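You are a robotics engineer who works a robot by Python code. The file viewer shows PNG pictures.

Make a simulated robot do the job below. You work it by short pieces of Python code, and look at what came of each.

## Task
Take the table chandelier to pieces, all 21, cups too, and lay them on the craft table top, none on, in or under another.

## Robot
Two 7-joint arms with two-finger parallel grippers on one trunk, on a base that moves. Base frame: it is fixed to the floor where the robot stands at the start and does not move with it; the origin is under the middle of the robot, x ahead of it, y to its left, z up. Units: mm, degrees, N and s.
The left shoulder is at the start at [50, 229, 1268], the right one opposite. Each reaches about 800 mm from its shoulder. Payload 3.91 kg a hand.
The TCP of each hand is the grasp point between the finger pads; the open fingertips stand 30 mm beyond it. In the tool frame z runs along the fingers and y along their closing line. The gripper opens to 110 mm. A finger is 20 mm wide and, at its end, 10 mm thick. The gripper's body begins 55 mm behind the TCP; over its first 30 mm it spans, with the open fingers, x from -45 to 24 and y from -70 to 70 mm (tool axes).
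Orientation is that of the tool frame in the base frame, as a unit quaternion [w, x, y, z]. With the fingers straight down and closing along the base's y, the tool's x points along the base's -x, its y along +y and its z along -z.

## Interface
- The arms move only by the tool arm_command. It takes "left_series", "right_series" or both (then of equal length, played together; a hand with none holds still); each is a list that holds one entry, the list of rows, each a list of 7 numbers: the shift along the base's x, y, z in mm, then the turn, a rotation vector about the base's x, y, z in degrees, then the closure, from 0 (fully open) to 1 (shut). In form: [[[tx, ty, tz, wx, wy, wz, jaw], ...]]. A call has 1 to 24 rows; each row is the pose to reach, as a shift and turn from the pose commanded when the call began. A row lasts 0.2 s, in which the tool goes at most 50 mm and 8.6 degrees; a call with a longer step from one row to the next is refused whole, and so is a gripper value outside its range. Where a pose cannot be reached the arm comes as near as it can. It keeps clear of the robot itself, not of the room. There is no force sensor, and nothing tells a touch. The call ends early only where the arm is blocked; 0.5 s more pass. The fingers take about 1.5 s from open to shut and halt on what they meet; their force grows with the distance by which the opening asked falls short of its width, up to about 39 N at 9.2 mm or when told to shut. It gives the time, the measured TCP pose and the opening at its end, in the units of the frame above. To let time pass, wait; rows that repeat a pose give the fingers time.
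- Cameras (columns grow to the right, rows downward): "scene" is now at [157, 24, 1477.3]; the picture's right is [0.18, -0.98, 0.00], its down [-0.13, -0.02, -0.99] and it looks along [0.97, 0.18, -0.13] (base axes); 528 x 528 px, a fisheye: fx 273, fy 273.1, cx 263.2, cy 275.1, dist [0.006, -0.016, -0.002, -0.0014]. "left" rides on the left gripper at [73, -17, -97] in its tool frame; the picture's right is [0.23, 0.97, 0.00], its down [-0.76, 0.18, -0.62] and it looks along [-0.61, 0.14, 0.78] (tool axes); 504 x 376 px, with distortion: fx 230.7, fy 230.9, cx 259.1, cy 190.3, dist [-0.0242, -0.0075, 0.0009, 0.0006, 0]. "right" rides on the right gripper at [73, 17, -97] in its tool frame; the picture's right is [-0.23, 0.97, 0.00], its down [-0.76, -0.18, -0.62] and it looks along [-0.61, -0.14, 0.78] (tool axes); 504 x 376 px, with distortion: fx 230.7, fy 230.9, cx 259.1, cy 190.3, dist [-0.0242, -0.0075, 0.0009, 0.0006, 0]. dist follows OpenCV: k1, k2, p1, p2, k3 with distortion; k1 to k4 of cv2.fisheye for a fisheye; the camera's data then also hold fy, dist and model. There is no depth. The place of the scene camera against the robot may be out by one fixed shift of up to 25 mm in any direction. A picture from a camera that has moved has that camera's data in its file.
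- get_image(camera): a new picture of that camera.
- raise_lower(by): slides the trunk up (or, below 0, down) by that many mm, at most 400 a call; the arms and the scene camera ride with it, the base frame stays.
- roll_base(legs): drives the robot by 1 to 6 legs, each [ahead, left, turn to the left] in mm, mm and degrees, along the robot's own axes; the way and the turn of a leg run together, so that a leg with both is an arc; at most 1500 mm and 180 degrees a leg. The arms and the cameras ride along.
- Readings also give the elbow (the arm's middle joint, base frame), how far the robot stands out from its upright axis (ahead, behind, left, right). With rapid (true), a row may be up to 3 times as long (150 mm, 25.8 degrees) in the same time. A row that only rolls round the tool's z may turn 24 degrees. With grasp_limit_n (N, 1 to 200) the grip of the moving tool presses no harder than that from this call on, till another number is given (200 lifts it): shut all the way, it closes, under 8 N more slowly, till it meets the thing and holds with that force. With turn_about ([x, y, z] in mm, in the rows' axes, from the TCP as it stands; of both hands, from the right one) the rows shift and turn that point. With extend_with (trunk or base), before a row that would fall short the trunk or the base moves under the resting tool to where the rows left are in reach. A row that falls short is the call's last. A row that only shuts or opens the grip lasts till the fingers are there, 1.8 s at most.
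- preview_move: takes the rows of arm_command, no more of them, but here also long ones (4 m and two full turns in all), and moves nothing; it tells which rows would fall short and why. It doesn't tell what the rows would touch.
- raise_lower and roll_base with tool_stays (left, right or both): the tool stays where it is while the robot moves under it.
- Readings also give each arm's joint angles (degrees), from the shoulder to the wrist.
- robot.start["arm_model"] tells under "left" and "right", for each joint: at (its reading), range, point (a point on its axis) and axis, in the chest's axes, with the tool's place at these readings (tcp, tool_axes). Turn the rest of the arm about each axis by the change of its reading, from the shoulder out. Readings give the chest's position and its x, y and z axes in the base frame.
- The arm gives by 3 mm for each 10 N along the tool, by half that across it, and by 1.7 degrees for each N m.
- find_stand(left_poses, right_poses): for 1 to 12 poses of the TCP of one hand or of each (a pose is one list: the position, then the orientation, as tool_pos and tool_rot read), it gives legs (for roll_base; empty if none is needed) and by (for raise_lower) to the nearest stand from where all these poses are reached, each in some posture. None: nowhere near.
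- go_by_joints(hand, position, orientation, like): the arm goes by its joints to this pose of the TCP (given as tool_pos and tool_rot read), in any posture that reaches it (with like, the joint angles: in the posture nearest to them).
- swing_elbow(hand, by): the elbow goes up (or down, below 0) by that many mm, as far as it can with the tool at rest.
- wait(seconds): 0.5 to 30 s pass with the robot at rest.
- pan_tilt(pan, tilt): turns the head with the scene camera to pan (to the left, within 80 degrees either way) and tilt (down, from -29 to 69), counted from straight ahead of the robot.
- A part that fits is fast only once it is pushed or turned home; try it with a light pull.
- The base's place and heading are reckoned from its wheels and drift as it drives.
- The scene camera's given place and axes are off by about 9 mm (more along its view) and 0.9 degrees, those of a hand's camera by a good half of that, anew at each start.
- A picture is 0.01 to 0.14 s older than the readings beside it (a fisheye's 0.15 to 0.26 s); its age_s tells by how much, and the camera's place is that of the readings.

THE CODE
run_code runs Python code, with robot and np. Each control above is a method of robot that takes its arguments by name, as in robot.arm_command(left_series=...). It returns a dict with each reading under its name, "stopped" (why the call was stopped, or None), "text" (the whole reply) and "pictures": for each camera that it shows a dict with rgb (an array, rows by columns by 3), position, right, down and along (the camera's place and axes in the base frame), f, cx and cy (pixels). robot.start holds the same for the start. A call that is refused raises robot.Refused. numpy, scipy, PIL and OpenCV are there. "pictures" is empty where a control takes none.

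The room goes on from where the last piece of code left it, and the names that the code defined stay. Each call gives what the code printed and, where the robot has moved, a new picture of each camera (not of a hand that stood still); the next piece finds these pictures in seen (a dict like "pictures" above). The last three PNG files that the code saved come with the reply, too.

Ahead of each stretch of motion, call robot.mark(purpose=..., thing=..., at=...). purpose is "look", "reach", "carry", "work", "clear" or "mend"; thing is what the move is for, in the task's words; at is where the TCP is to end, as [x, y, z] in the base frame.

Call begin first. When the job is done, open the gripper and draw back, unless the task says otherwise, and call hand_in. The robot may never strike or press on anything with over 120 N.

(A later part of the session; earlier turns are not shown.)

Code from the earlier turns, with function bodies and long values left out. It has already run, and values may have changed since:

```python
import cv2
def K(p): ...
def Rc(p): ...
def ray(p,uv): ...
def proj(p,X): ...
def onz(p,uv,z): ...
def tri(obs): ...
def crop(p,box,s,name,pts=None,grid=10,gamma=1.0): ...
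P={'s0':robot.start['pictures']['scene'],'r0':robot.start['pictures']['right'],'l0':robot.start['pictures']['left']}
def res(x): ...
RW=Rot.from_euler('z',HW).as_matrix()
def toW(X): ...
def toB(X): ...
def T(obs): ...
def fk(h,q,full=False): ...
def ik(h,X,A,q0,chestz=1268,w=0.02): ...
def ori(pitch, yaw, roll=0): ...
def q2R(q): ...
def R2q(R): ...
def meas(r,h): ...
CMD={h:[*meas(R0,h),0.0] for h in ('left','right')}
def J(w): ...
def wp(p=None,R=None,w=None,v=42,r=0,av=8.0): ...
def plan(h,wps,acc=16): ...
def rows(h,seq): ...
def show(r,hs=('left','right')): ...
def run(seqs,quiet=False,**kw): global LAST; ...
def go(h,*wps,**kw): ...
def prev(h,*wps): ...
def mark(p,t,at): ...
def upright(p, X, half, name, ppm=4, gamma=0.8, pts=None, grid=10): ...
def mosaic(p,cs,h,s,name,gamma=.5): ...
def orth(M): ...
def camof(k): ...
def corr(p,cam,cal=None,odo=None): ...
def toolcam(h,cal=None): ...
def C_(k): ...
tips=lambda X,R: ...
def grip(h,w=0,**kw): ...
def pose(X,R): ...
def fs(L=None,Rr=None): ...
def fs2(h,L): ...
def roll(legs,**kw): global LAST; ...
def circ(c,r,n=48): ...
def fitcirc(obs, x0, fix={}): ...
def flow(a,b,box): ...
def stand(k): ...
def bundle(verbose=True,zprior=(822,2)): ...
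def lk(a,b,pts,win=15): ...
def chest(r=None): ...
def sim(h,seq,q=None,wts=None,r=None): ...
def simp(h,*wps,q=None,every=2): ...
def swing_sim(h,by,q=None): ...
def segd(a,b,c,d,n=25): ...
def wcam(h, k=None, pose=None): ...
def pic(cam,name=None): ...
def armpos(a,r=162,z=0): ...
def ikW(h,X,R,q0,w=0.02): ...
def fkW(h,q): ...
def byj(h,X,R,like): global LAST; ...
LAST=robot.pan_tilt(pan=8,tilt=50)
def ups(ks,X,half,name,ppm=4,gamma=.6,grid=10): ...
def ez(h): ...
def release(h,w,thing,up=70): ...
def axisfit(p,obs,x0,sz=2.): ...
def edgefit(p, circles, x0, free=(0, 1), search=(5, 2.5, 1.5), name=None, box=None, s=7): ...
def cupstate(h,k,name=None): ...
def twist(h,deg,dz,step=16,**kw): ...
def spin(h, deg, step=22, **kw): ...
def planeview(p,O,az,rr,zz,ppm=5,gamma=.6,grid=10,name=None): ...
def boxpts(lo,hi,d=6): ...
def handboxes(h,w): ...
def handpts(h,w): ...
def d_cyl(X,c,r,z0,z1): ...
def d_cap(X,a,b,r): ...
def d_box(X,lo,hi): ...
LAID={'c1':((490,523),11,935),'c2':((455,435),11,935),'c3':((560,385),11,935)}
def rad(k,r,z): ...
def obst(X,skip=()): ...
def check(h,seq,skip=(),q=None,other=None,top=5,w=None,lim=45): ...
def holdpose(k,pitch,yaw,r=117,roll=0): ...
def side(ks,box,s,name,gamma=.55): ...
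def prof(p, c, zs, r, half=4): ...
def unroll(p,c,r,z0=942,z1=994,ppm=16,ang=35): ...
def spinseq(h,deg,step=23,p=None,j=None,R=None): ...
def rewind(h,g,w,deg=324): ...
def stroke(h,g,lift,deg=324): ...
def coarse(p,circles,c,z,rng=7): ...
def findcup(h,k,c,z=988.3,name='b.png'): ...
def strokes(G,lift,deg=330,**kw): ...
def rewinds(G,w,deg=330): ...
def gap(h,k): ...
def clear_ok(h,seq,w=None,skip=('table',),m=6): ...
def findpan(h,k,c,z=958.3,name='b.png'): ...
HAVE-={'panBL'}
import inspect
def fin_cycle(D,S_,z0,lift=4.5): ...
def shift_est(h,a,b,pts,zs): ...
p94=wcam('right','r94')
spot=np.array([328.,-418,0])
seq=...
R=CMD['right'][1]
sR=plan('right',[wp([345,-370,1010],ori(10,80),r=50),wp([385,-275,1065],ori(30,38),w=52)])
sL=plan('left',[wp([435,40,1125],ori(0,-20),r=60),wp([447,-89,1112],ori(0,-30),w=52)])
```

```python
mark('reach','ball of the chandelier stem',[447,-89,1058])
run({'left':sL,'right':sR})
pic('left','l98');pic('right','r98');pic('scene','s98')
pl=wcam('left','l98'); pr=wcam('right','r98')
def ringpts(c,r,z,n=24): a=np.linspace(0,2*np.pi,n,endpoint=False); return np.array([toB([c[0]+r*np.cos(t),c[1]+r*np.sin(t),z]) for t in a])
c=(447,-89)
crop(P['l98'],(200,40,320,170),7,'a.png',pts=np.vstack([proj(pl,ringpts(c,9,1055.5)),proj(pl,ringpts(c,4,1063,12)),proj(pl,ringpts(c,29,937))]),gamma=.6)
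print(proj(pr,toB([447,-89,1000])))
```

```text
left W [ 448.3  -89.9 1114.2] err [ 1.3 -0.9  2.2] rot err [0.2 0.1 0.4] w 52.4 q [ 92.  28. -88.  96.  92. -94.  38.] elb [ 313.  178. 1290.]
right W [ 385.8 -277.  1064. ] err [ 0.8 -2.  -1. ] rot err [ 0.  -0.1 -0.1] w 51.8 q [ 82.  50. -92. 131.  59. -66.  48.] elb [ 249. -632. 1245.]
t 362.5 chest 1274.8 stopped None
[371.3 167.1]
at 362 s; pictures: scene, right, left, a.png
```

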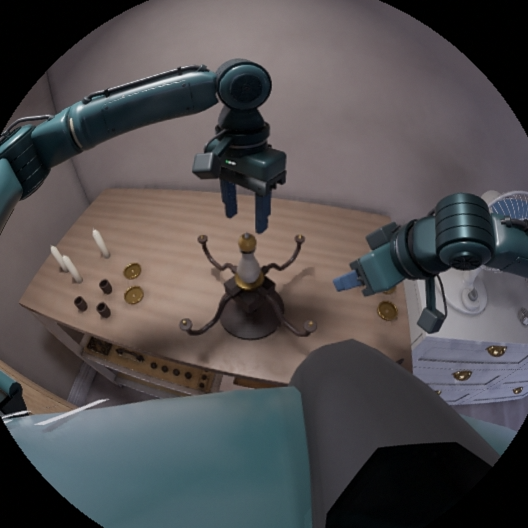

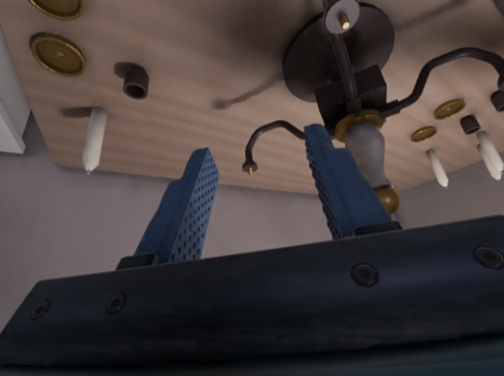

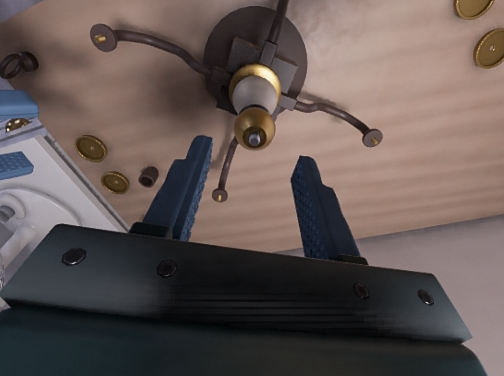

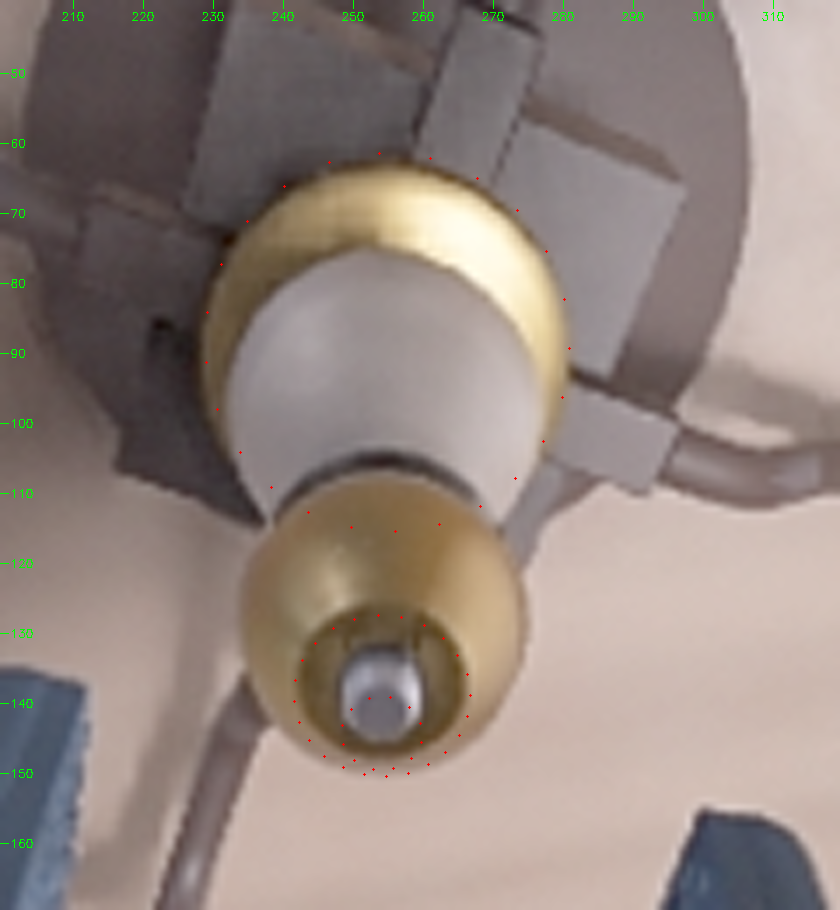

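```python
gb=np.array([446.6,-88.8,1058.5])
mark('reach','ball of the chandelier stem',gb)
go('left',wp(gb,v=25,w=46))
run({'left':[[gb,CMD['left'][1],1.0]]},grasp_limit_n=20)
pic('left','l99')
if 27<LAST['left_width']<35:
    mark('carry','ball of the chandelier stem',[565,165,855])
    go('left',wp(gb+[0,0,10],v=10))
    pic('left','l100')
    if ez('left')>-3.2:
        go('left',wp(gb+[0,0,55],v=20))
    pic('left','l101');pic('right','r101');pic('scene','s101')
    side(['l99','l100','l101'],(190,40,320,220),3.6,'a.png')
    crop(P['s101'],(200,170,300,320),6,'b.png',gamma=.6)
```

```text
left W [ 447.5  -88.1 1059.9] err [0.9 0.7 1.4] rot err [0.1 0.1 0.4] w 45.9 q [ 87.  28. -90.  96.  87. -89.  38.] elb [ 314.  180. 1259.]
t 363.8 chest 1274.8 stopped None
left W [ 447.4  -88.4 1060.1] err [0.8 0.4 1.6] rot err [0.1 0.1 0.4] w 32.5 q [ 87.  28. -90.  96.  87. -89.  38.] elb [ 318.  180. 1260.]
t 364.7 chest 1274.8 stopped None
left W [ 448.1  -88.7 1069.3] err [1.5 0.1 0.8] rot err [0.2 0.2 0.4] w 32.4 q [ 88.  28. -90.  96.  88. -90.  38.] elb [ 317.  179. 1261.]
t 365.5 chest 1274.8 stopped None
left W [ 446.4  -89.2 1116.2] err [-0.2 -0.4  2.7] rot err [0.2 0.2 0.3] w 32.4 q [ 92.  28. -87.  96.  93. -94.  38.] elb [ 315.  182. 1287.]
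t 366.5 chest 1274.3 stopped None
at 367 s; pictures: scene, left, a.png, b.png
```

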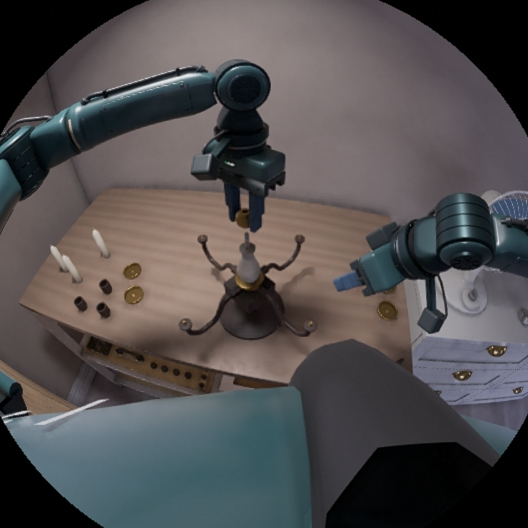

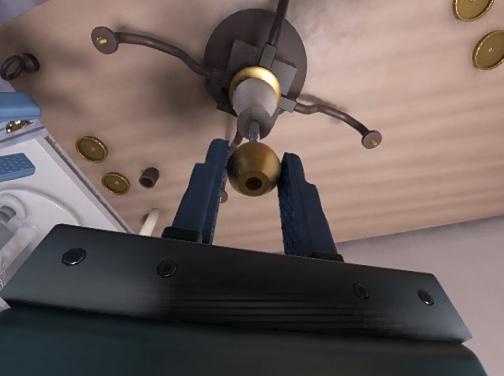

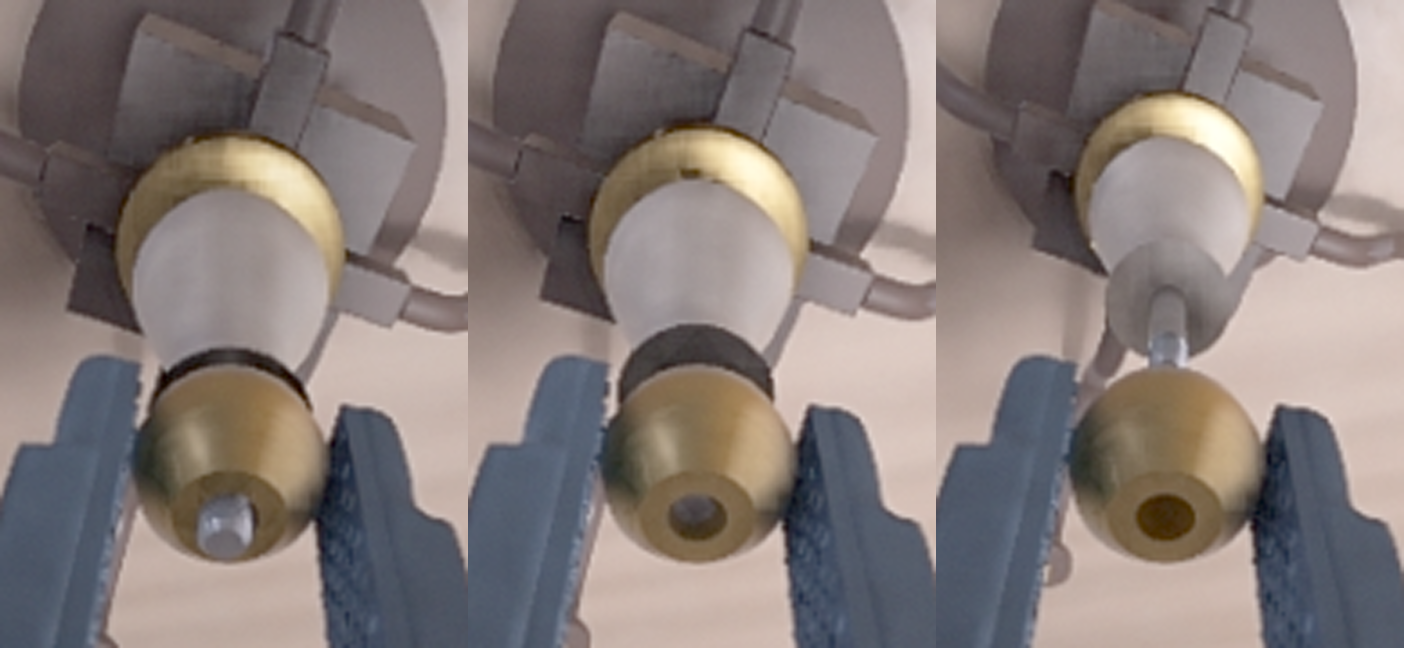

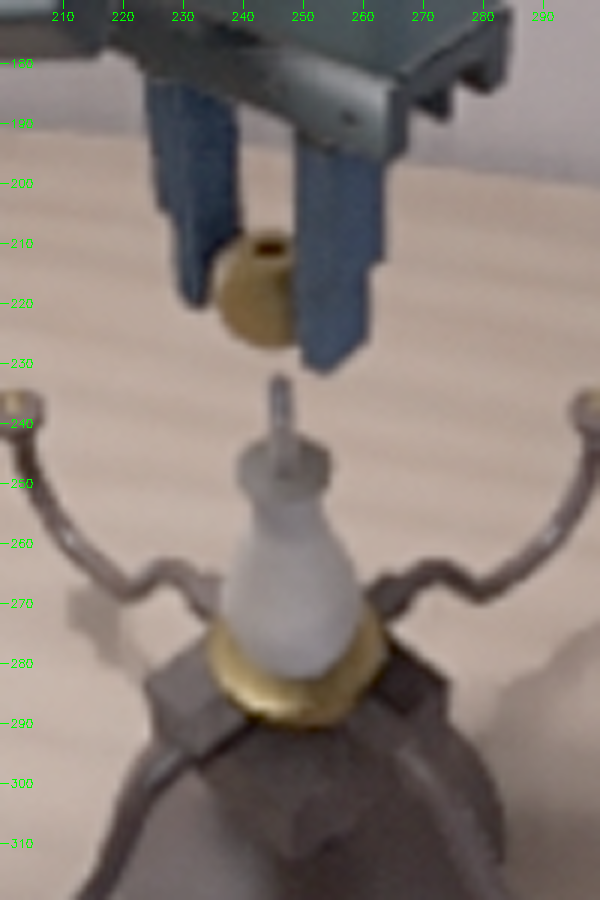

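```python
HAVE.discard('ball')
def pairgap(sL,sR,wl=None,wr=None):
    n=max(len(sL),len(sR)); sL=sL+[sL[-1]]*(n-len(sL)); sR=sR+[sR[-1]]*(n-len(sR)); g=[]
    for (X,R,j),(X2,R2,j2) in zip(sL,sR):
        hp,_=handpts('left',wl or 110*(1-j)); L=(X+hp@R.T-X2)@R2
        g.append(min(d_box(L,*v).min() for v in handboxes('right',wr or 110*(1-j2)).values()))
    return np.round(g)
sb=np.array([565.,160,0])
sL=plan('left',[wp([520,90,1085],ori(0,-10),r=80),wp(sb+[0,0,940],ori(0,8),r=50),wp(sb+[0,0,861],ori(0,8),v=25)])
Rv=ori(30,36); lip=np.array([447.2,-89.2,1022]); gv=lip-Rv[:,2]*6
sR=[CMD['right']]*4+plan('right',[wp(gv-Rv[:,2]*62+[0,0,8],Rv,w=52)])
check('left',sL,w=32.5,skip=('table',)); check('right',sR,other=sL[-1]); print(pairgap(sL,sR,32.5), gv)
```

```text
left 13 rows; ik err 0.2 limit margin [ 78.  53.  55.  38.  72.  22. 135.] end q [ 68.  30. -92.  40.  87. -67.  19.] elb [ 290.  192. 1169.] wr [ 565.  160. 1051.]
    [('rod', 13.1, 'f-', 0), ('armBL', 44.2, 'body', 9)]
right 10 rows; ik err 0.2 limit margin [ 85.  38.  55.  13. 104.  40. 112.] end q [ 85.  15. -89. 108.  60. -75.  60.] elb [ 337. -466. 1249.] wr [ 343. -165. 1253.]
    [('rod', 22.0, 'f+', 8), ('vase', 36.4, 'f-', 9)]
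[105. 134. 172. 211. 233. 239. 219. 196. 183. 173. 178. 184. 189.] [ 444.8  -91.  1027.2]
at 367 s; pictures: none, as the robot has not moved
```

```python
mark('carry','ball of the chandelier stem',sb+[0,0,854])
run({'left':sL,'right':sR})
pic('left','l102');pic('right','r102')
for z in (855.5,852.5,850.5,848.5):
    run({'left':[[sb+[0,0,z],CMD['left'][1],1.0]]},quiet=True); print(z,ez('left'),LAST['left_width'])
    pic('left','l103')
    if ez('left')>2.6 and z<855: break
pic('scene','s103')
side(['l102','l103'],(190,90,320,220),5,'a.png')
pr=wcam('right','r102'); c=(447.2,-89.2)
crop(P['r102'],(200,30,320,190),6,'b.png',pts=np.vstack([proj(pr,ringpts(c,14.5,1025)),proj(pr,ringpts(c,3.5,1059,12)),proj(pr,ringpts(c,29,937)),proj(pr,ringpts(c,22.5,968))]),gamma=.6)
```

```text
left W [564.  159.8 861.4] err [-1.  -0.2  0.4] rot err [0.3 0.3 0.6] w 0.0 q [ 68.  31. -91.  42.  86. -68.  20.] elb [ 288.  196. 1167.]
right W [ 419.9 -107.  1090.4] err [0.3 2.1 1.5] rot err [-0.2  0.2  0.1] w 51.8 q [ 86.  15. -89. 108.  61. -75.  60.] elb [ 340. -464. 1253.]
t 369.8 chest 1271.4 stopped None
855.5 1.0000000000002274 0.0
852.5 -0.29999999999972715 0.0
850.5 0.40000000000020464 0.0
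848.5 1.6000000000002501 0.0
at 372 s; pictures: scene, right, left, a.png, b.png
```

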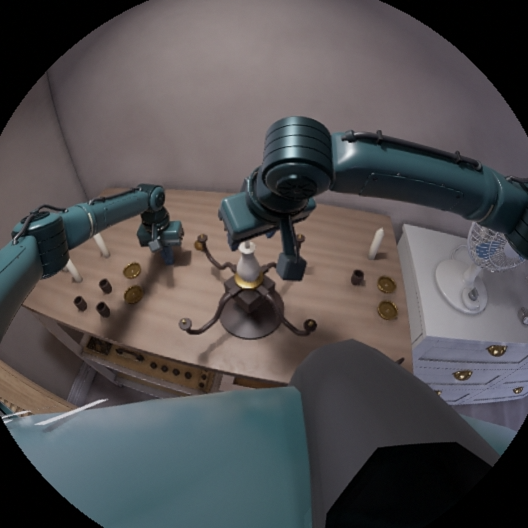

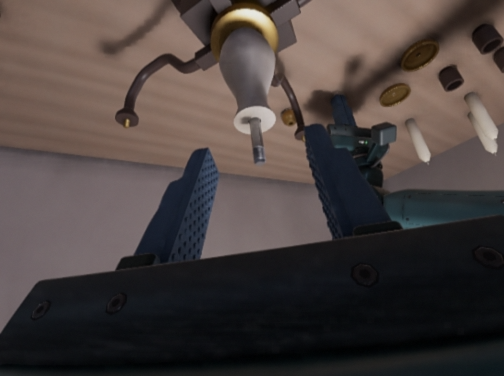

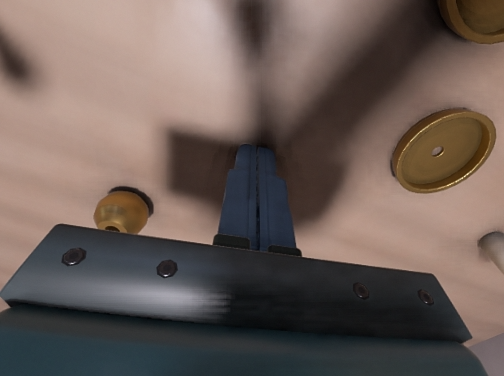

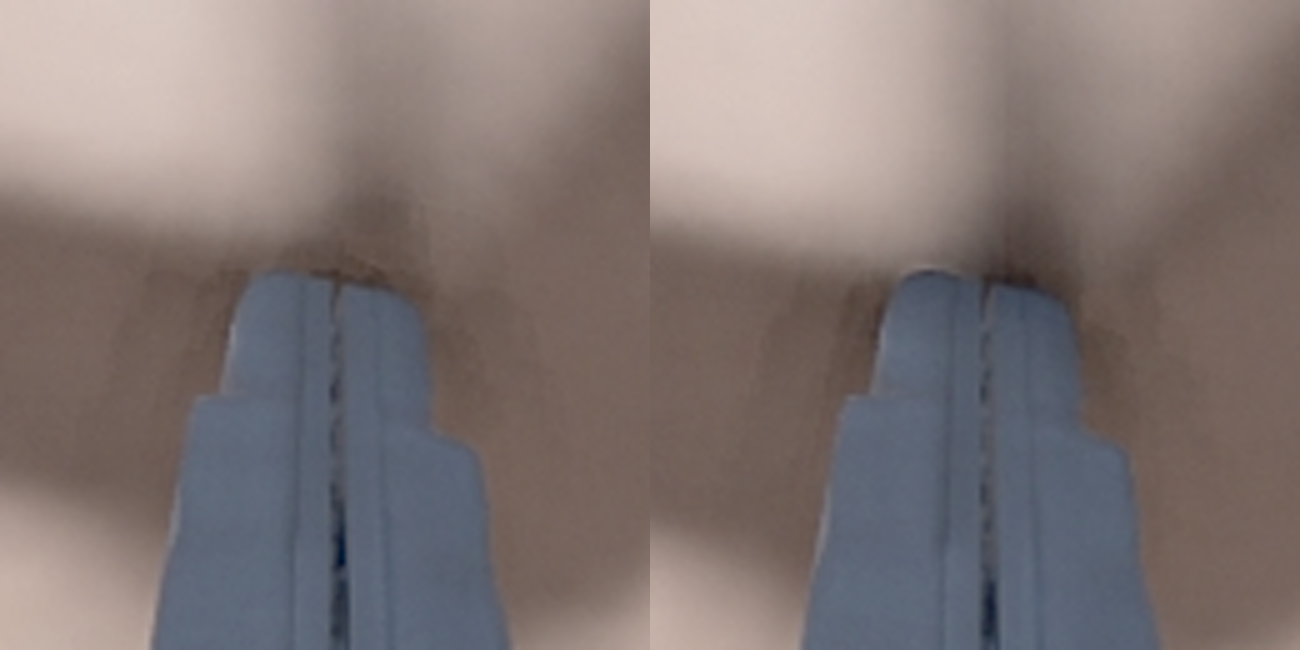

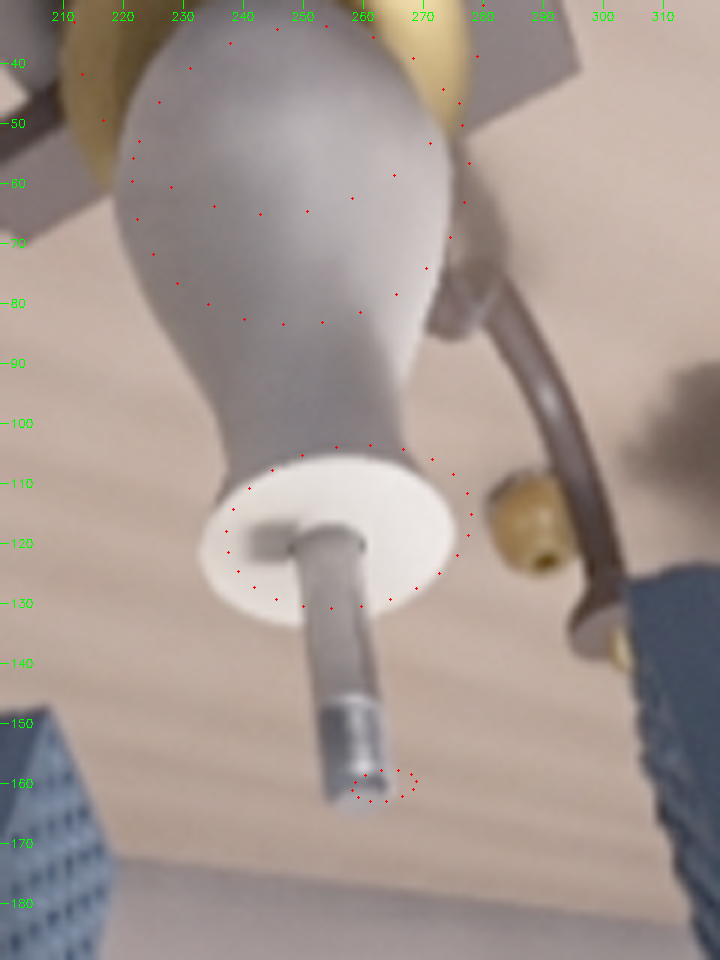

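```python
pic('left','l104');pic('right','r104');pic('scene','s104')
side(['l102','l103','l104'],(70,160,190,250),4,'a.png')
side(['r102','r104'],(260,90,320,150),8,'b.png')
side(['s101','s104'],(30,200,430,360),1.8,'c.png')
X,res=tri([(wcam('left','l104'),(122,212)),(wcam('right','r104'),(288.3,116.5))]); print(toW(X),res)
print(toW(onz(wcam('left','l104'),np.array([122.,212]),834.5)))
# where the ball sat in the fingers
t=wcam('left','l101'); d=ray(t,np.array([253.6,168.6])); X0,R0=P['l101']['cmd']
for s in np.arange(125,150,5): print(s,((toW(t['position']+d*s)-X0)@R0).round(1))
```

```text
[634.2  86.8 829. ] [array([-0.6,  2.9]), array([ 0.1, -1. ])]
[624.3  89.5 834.5]
125 [ 6.3 -1.3  9.7]
130 [ 3.6 -0.8 13.8]
135 [ 0.9 -0.2 18. ]
140 [-1.9  0.3 22.1]
145 [-4.6  0.9 26.2]
at 372 s; pictures: a.png, b.png, c.png
```

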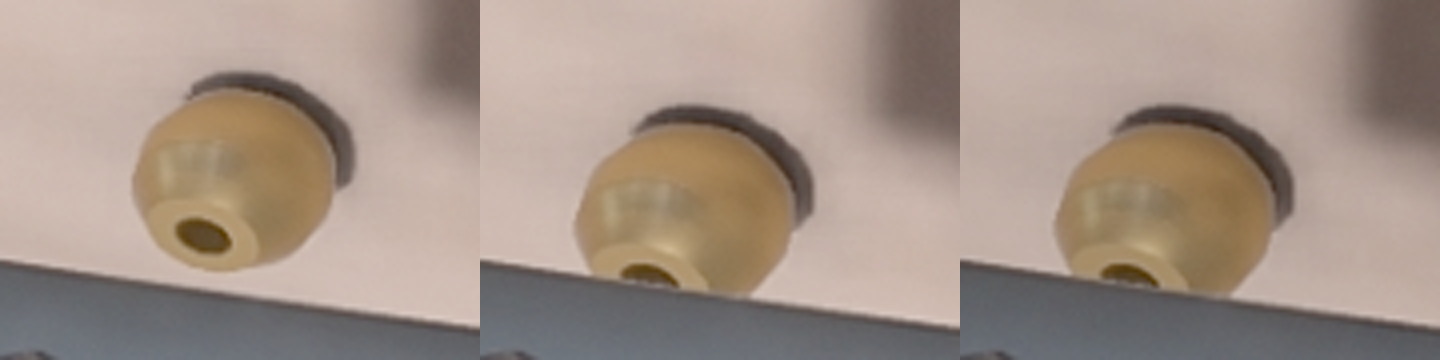

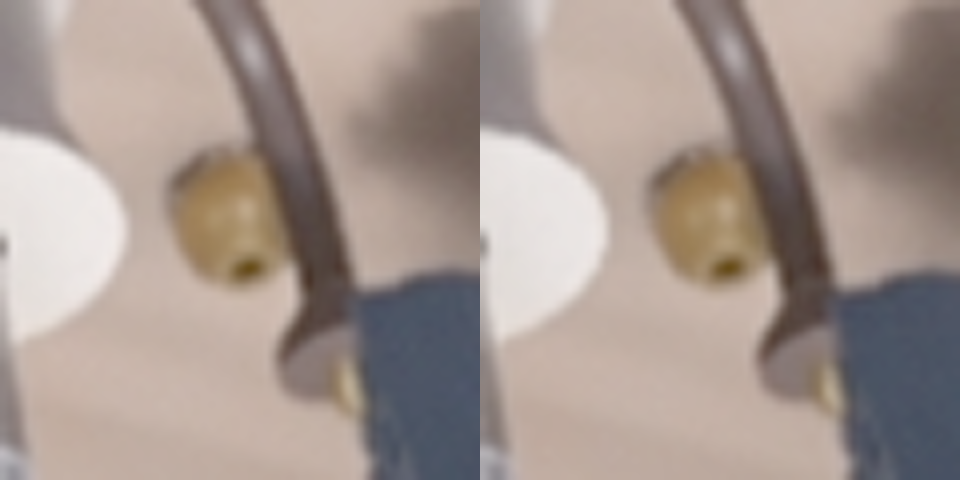

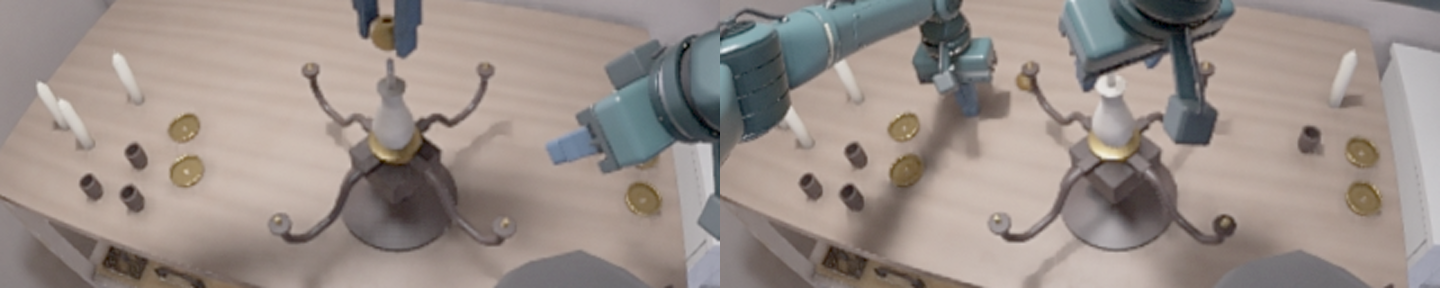

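```python
LAID['ball_']=((627,88),17,849)
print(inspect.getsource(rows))
pr=wcam('right','r104')
# lip centre and rod top from this view
for z in (1022,1025,1028): print(z,toW(onz(pr,np.array([254.0,119.3]),z)).round(1))
for z in (1056,1059,1062): print(z,toW(onz(pr,np.array([258.8,162.0]),z)).round(1))
ups(['r104'],toB([448.5,-90.5,1000]),(45,70) if False else 70,'a.png',ppm=7)
```

```text
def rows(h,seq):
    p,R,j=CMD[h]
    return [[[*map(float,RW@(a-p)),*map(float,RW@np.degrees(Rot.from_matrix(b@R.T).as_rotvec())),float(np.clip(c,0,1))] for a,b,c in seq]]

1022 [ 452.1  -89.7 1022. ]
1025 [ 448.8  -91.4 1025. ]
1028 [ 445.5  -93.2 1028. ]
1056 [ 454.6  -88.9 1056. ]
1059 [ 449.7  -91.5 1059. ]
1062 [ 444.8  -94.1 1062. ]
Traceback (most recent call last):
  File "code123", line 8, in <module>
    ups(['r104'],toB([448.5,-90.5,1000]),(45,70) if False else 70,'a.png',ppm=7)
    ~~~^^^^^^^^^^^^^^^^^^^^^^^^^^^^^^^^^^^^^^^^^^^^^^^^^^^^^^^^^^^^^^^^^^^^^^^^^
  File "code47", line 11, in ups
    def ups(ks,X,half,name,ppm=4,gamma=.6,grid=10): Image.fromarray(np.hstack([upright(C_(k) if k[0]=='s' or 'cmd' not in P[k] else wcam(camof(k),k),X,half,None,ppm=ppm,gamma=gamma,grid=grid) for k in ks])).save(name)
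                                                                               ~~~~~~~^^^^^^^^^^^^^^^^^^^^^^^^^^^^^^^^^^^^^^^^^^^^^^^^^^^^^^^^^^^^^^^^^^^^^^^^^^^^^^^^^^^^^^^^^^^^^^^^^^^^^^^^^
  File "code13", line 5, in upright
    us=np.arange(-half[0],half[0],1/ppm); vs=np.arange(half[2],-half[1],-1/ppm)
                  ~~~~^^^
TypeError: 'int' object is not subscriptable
at 372 s; pictures: none, as the robot has not moved
```

```python
# silhouette half widths -> radius profile
g=cv2.GaussianBlur(P['r104']['rgb'].astype(float),(0,0),.6)
def raydist(p,uv,c):
    d=RW.T@ray(p,np.array(uv,float)); o=toW(p['position']); n=np.array([-d[1],d[0]]); n/=np.linalg.norm(n)
    s=((np.array(c)-o[:2])@d[:2])/(d[:2]@d[:2]); return float((o[:2]-c)@n), float(o[2]+s*d[2])
c=np.array([448.8,-91.4])
for uv in [(218.5,60),(220,70),(224,79),(229,88),(234,96),(237,103),(237.5,108),(236,113),(233,121),(274.7,60),(273,73),(270,83),(267.3,92),(266.3,99),(267,105),(270,108),(275.3,117)]:
    print(uv,np.round(raydist(pr,uv,c),1))
```

```text
(218.5, 60) [-22.3 965.6]
(220, 70) [-21.6 976.6]
(224, 79) [-19.  985.7]
(229, 88) [-15.8 994.6]
(234, 96) [ -12.6 1002.4]
(237, 103) [ -10.9 1009.1]
(237.5, 108) [ -10.9 1013.8]
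(236, 113) [ -12.3 1018.3]
(233, 121) [ -14.9 1025.4]
(274.7, 60) [ 22.2 974.2]
(273, 73) [ 19.  986.5]
(270, 83) [ 15.5 995.2]
(267.3, 92) [  12.4 1002.9]
(266.3, 99) [  10.8 1009.1]
(267, 105) [  10.6 1014.7]
(270, 108) [  12.4 1018. ]
(275.3, 117) [  15.  1026.8]
at 372 s; pictures: none, as the robot has not moved
```

```python
Rv=ori(18,30); cv=np.array([448.2,-90.6,997.]); gv=cv-Rv@np.array([3.5,0,30])
sR=plan('right',[wp(gv-Rv[:,2]*30,Rv,v=25,r=15),wp(gv,Rv,v=18,w=46)])
Rc_L=ori(42,8)
sL=plan('left',[wp([560,162,930],ori(3,8),r=40,w=30),wp([470,170,1040],ori(20,8),w=76)])
check('right',sR,other=sL[-1],top=6); check('left',sL,other=sR[-1],skip=('table',)); print(pairgap(sL,sR))
clear_ok('right',sR,m=4)
mark('reach','vase of the chandelier stem',gv)
run({'right':sR,'left':sL})
pic('right','r105');pic('left','l105');pic('scene','s105')
pr=wcam('right','r105'); c=cv[:2]
crop(P['r105'],(190,50,330,260),5,'b.png',pts=np.vstack([proj(pr,ringpts(c,14.7,1025)),proj(pr,ringpts(c,3.5,1059,12)),proj(pr,ringpts(c,29,937))]),gamma=.6)
```

```text
right 5 rows; ik err 0.1 limit margin [ 84.  29.  55.  40.  95.  36. 113.] end q [ 82.   6. -92.  90.  67. -76.  56.] elb [ 340. -418. 1227.] wr [ 392. -123. 1207.]
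    [('vase', -1.6, 'f+', 4), ('rod', 15.0, 'f+b', 4)]
left 7 rows; ik err 0.2 limit margin [ 89.  55.  56.  36.  79.  44. 121.] end q [ 81.  69. -89. 108.  69. -71.  51.] elb [ 163.  335. 1252.] wr [ 406.  161. 1219.]
    [('armBL', 44.9, 'body', 0)]
[182. 166. 142. 129. 115. 114. 114.]
Traceback (most recent call last):
  File "code125", line 7, in <module>
    clear_ok('right',sR,m=4)
    ~~~~~~~~^^^^^^^^^^^^^^^^
  File "code98", line 6, in clear_ok
    if v.min()<m: raise RuntimeError(f'{h} {k} {v.min():.1f}')
                  ^^^^^^^^^^^^^^^^^^^^^^^^^^^^^^^^^^^^^^^^^^^^
RuntimeError: right vase 1.7
at 372 s; pictures: none, as the robot has not moved
```

```python
sR=plan('right',[wp(gv-Rv[:,2]*30,Rv,v=25,r=15),wp(gv,Rv,v=18)])
clear_ok('right',sR,m=4,skip=('table','vase'))
mark('reach','vase of the chandelier stem',gv)
run({'right':sR,'left':sL})
pic('right','r105');pic('left','l105');pic('scene','s105')
pr=wcam('right','r105'); c=cv[:2]
crop(P['r105'],(190,50,330,260),5,'b.png',pts=np.vstack([proj(pr,ringpts(c,14.7,1025)),proj(pr,ringpts(c,3.5,1059,12)),proj(pr,ringpts(c,29,937))]),gamma=.6)
```

```text
right W [ 443.1  -94.1 1027.8] err [ 0.  -0.5  1.2] rot err [0.2 0.1 0.1] w 51.8 q [ 81.   6. -92.  90.  67. -76.  56.] elb [ 338. -416. 1225.]
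left W [ 470.4  171.1 1040.4] err [0.4 1.1 0.4] rot err [-0.  -0.1  0.5] w 75.6 q [ 82.  69. -90. 108.  69. -71.  52.] elb [ 164.  337. 1254.]
t 373.8 chest 1273.1 stopped None
at 374 s; pictures: scene, right, left, b.png
```

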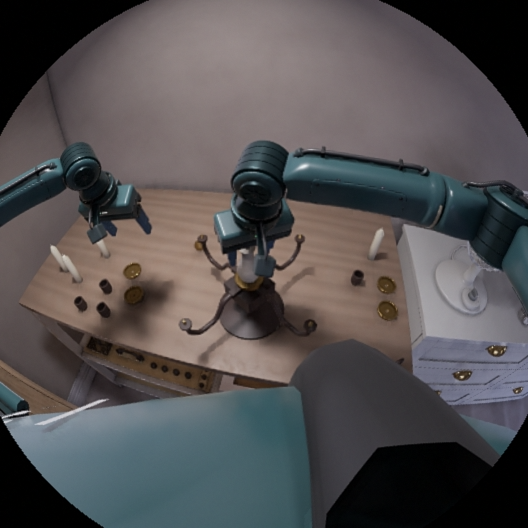

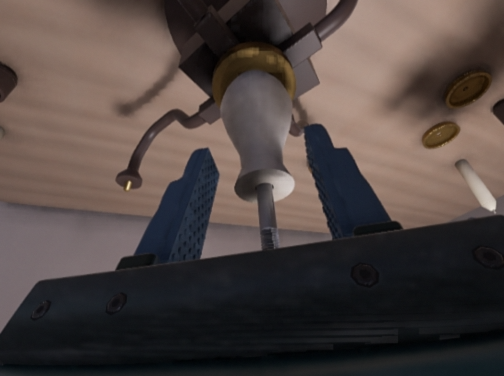

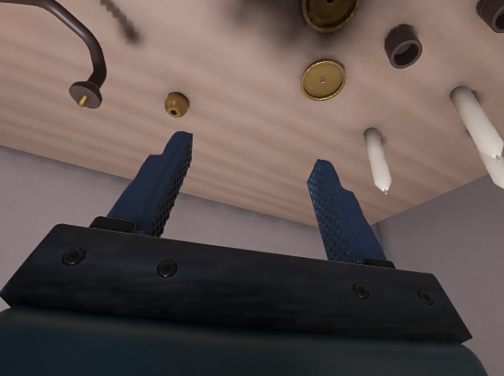

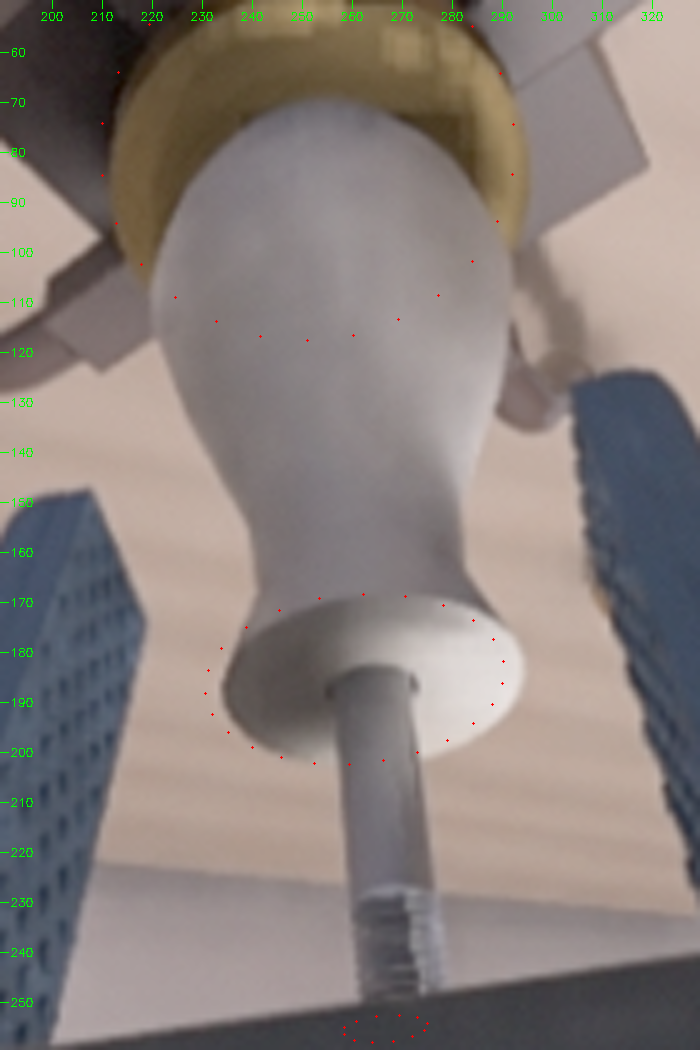

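```python
gv=gv+Rv[:,1]*1.7
run({'right':[[gv,Rv,J(38)],[gv,Rv,1.0]]})
pic('right','r106')
print(LAST['right_width'])
if 25<LAST['right_width']<34:
    mark('carry','vase of the chandelier stem',[622,-303,904])
    go('right',wp(gv+[0,0,14],v=10))
    pic('right','r107');pic('scene','s107')
    side(['r106','r107'],(190,50,330,260),4.5,'a.png')
```

```text
right W [ 441.7  -91.2 1027.2] err [-0.5  0.9  0.6] rot err [ 0.2  0.1 -0. ] w 27.1 q [ 81.   6. -92.  90.  67. -77.  56.] elb [ 340. -416. 1226.]
t 374.6 chest 1273.1 stopped None
27.1
right W [ 441.8  -91.9 1040.5] err [-0.4  0.2 -0.1] rot err [ 0.1  0.1 -0.2] w 27.1 q [ 82.   6. -91.  90.  68. -78.  56.] elb [ 339. -419. 1233.]
t 375.3 chest 1273.1 stopped None
at 375 s; pictures: scene, right, a.png
```

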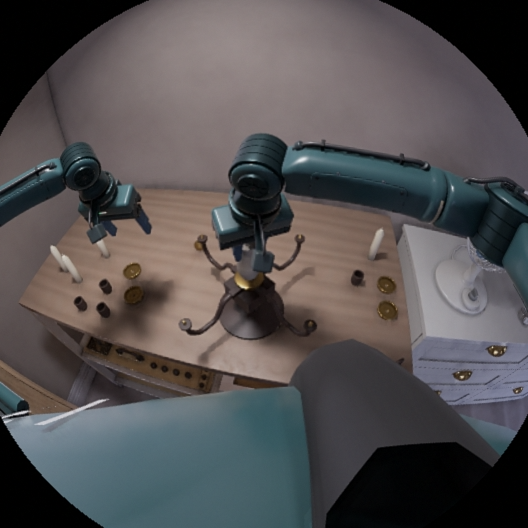

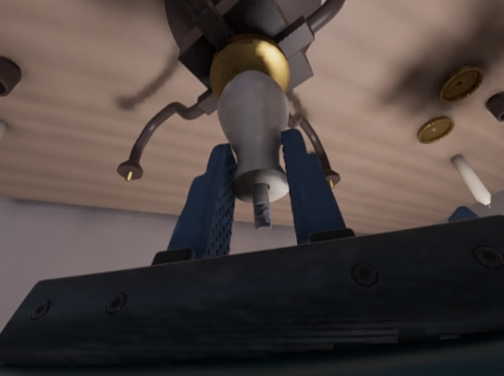

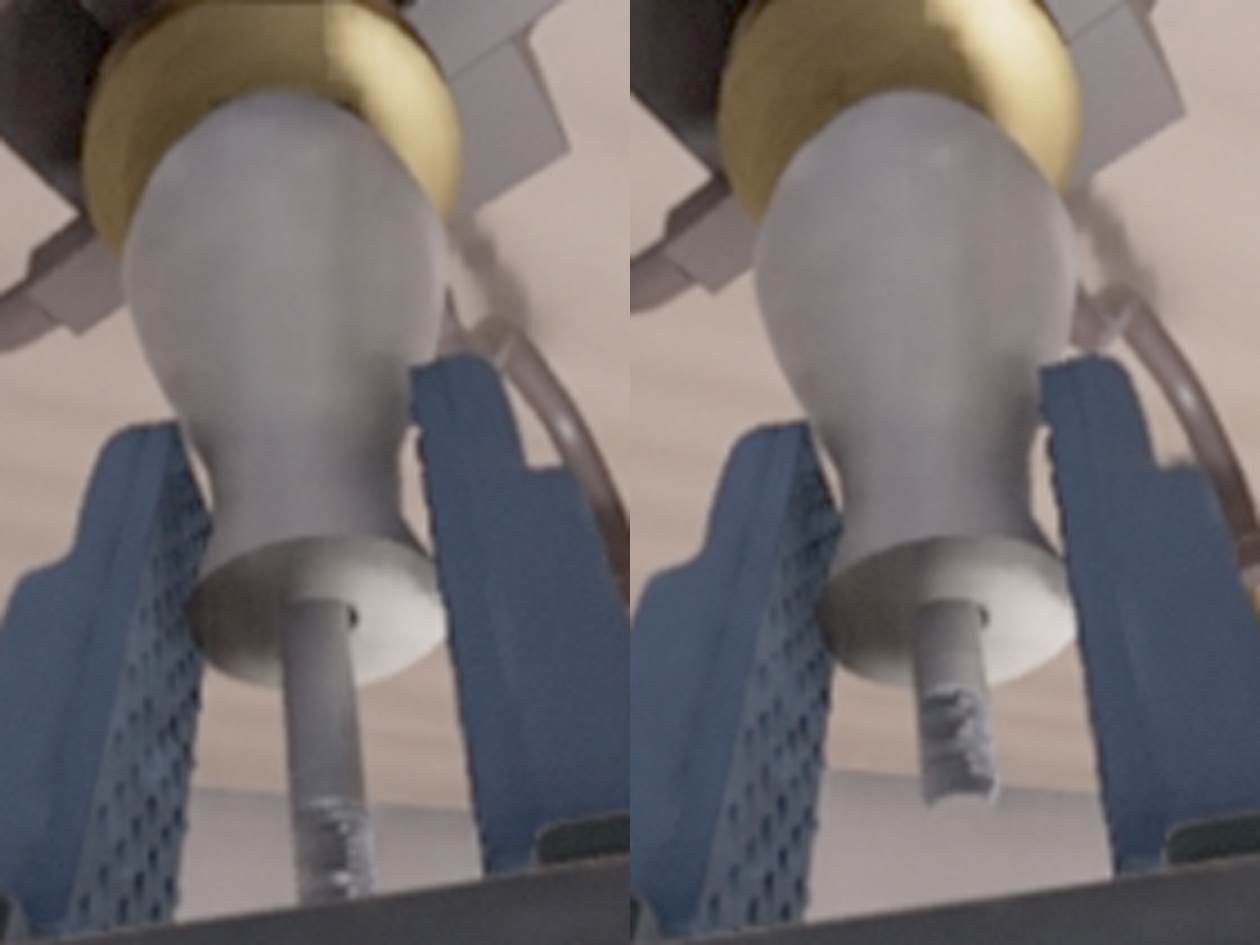

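```python
HAVE.discard('vase')
Rp=ori(18,14); sv=np.array([618.,-300,0])
s1=plan('right',[wp(gv+[0,0,134],v=20)])
check('right',s1,w=27)
run({'right':s1})
pic('right','r108');pic('scene','s108');pic('left','l108')
crop(P['s108'],(200,130,300,300),5,'b.png',gamma=.6)
side(['r107','r108'],(190,30,330,230),4,'a.png')
s2=plan('right',[wp([500,-220,1150],ori(18,22),v=30,r=70),wp(sv+[0,0,985],Rp,v=30,r=45),wp(sv+[0,0,914],Rp,v=20)],acc=10)
check('right',s2,w=27)
```

```text
right 7 rows; ik err 0.0 limit margin [ 77.  29.  57.  53.  85.  27. 116.] end q [ 93.   6. -81.  90.  79. -88.  54.] elb [ 343. -414. 1294.] wr [ 391. -121. 1341.]
    [('rod', 7.4, 'f-', 1)]
right W [ 441.2  -93.9 1161. ] err [-1.  -1.8  0.4] rot err [ 0.1  0.1 -0.1] w 27.1 q [ 93.   6. -81.  90.  79. -88.  54.] elb [ 343. -415. 1292.]
t 377.1 chest 1272.5 stopped None
right 17 rows; ik err 0.1 limit margin [ 77.  30.  58.  51.  85.  27. 119.] end q [ 71.  17. -89.  53.  69. -59.  27.] elb [ 319. -475. 1173.] wr [ 561. -314. 1095.]
    []
at 377 s; pictures: scene, right, b.png, a.png
```

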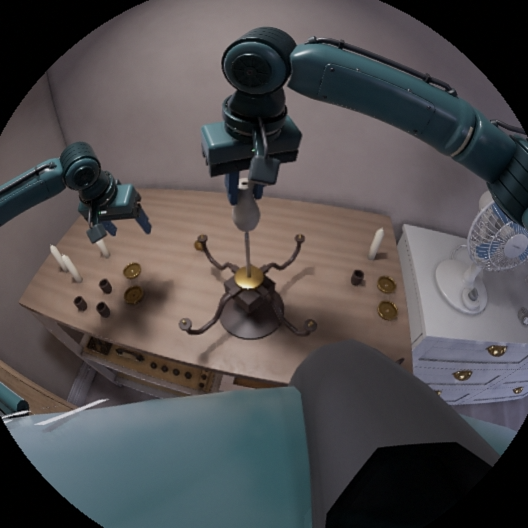

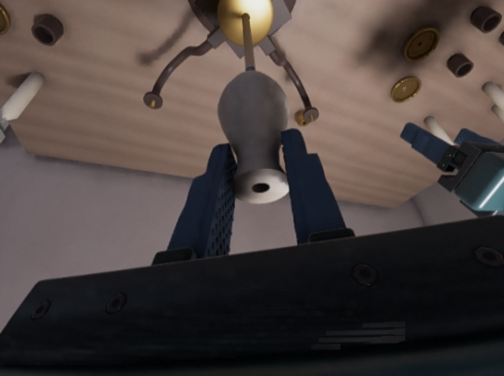

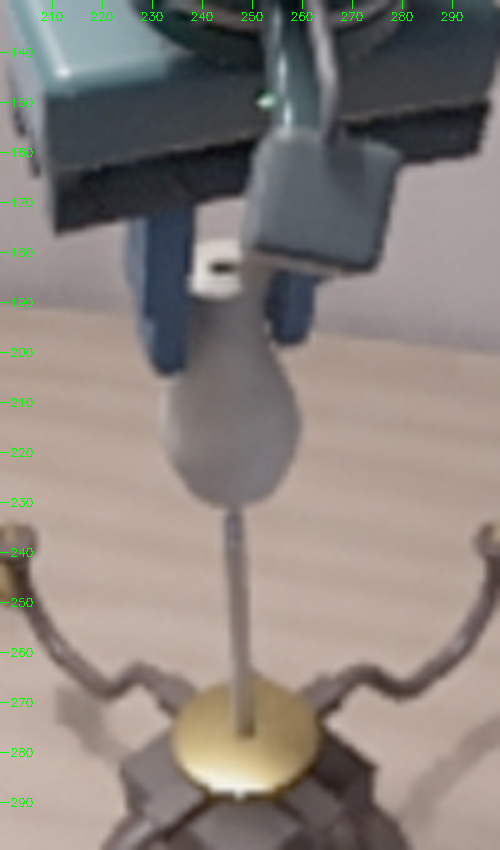

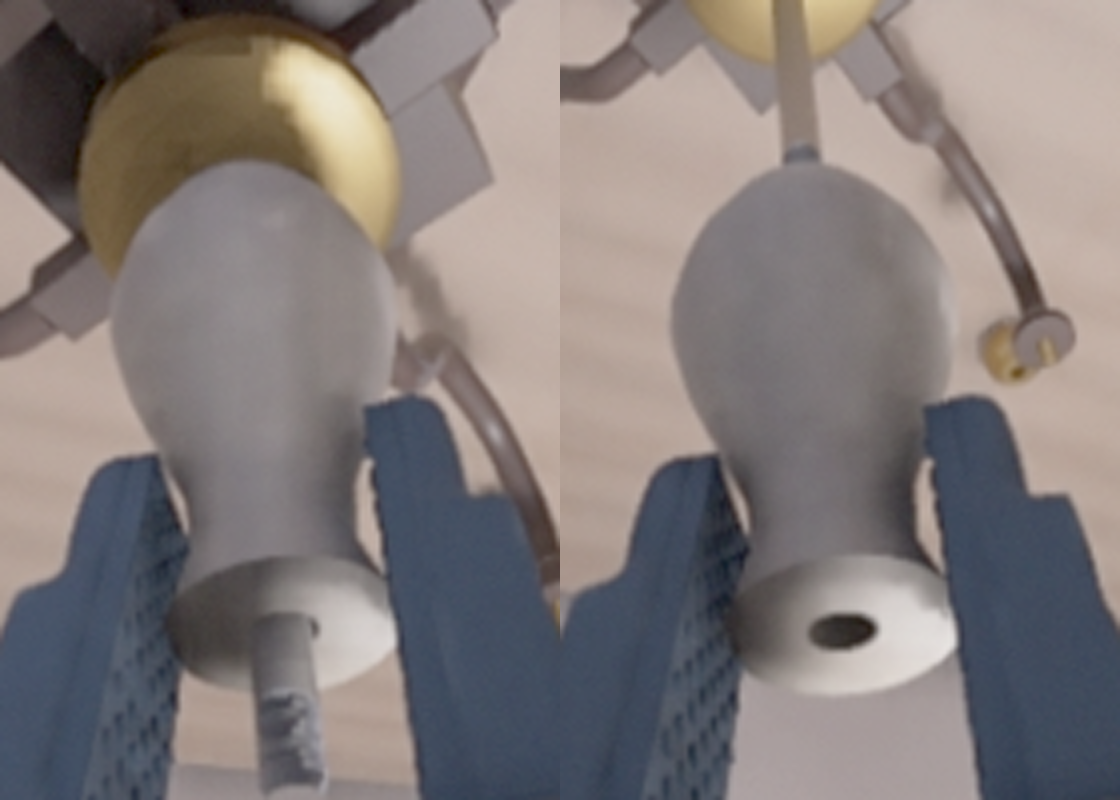

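```python
mark('carry','vase of the chandelier stem',sv+[0,0,903])
run({'right':s2})
pic('right','r109');pic('scene','s109');pic('left','l109')
assert LAST['right_width']>24
for z in (906,903,901,899):
    run({'right':[[sv+[0,0,z],Rp,1.0]]},quiet=True); print(z,ez('right'),LAST['right_width'])
    pic('right',f'r110_{z}')
    if ez('right')>2.4 and z<905: break
pic('scene','s110')
side(['r109',f'r110_{z}'],(190,30,330,230),4,'a.png')
crop(P['s110'],(290,210,390,300),8,'b.png',gamma=.6)
```

```text
right W [ 617.3 -299.4  914.1] err [-0.7  0.6  0.1] rot err [-0.1  0.1  0. ] w 27.1 q [ 70.  17. -88.  53.  68. -59.  26.] elb [ 318. -475. 1173.]
t 380.9 chest 1276.0 stopped None
906 0.20000000000027285 27.1
903 0.5000000000002274 27.1
901 0.20000000000027285 27.1
899 2.200000000000273 27.1
at 383 s; pictures: scene, right, a.png, b.png
```

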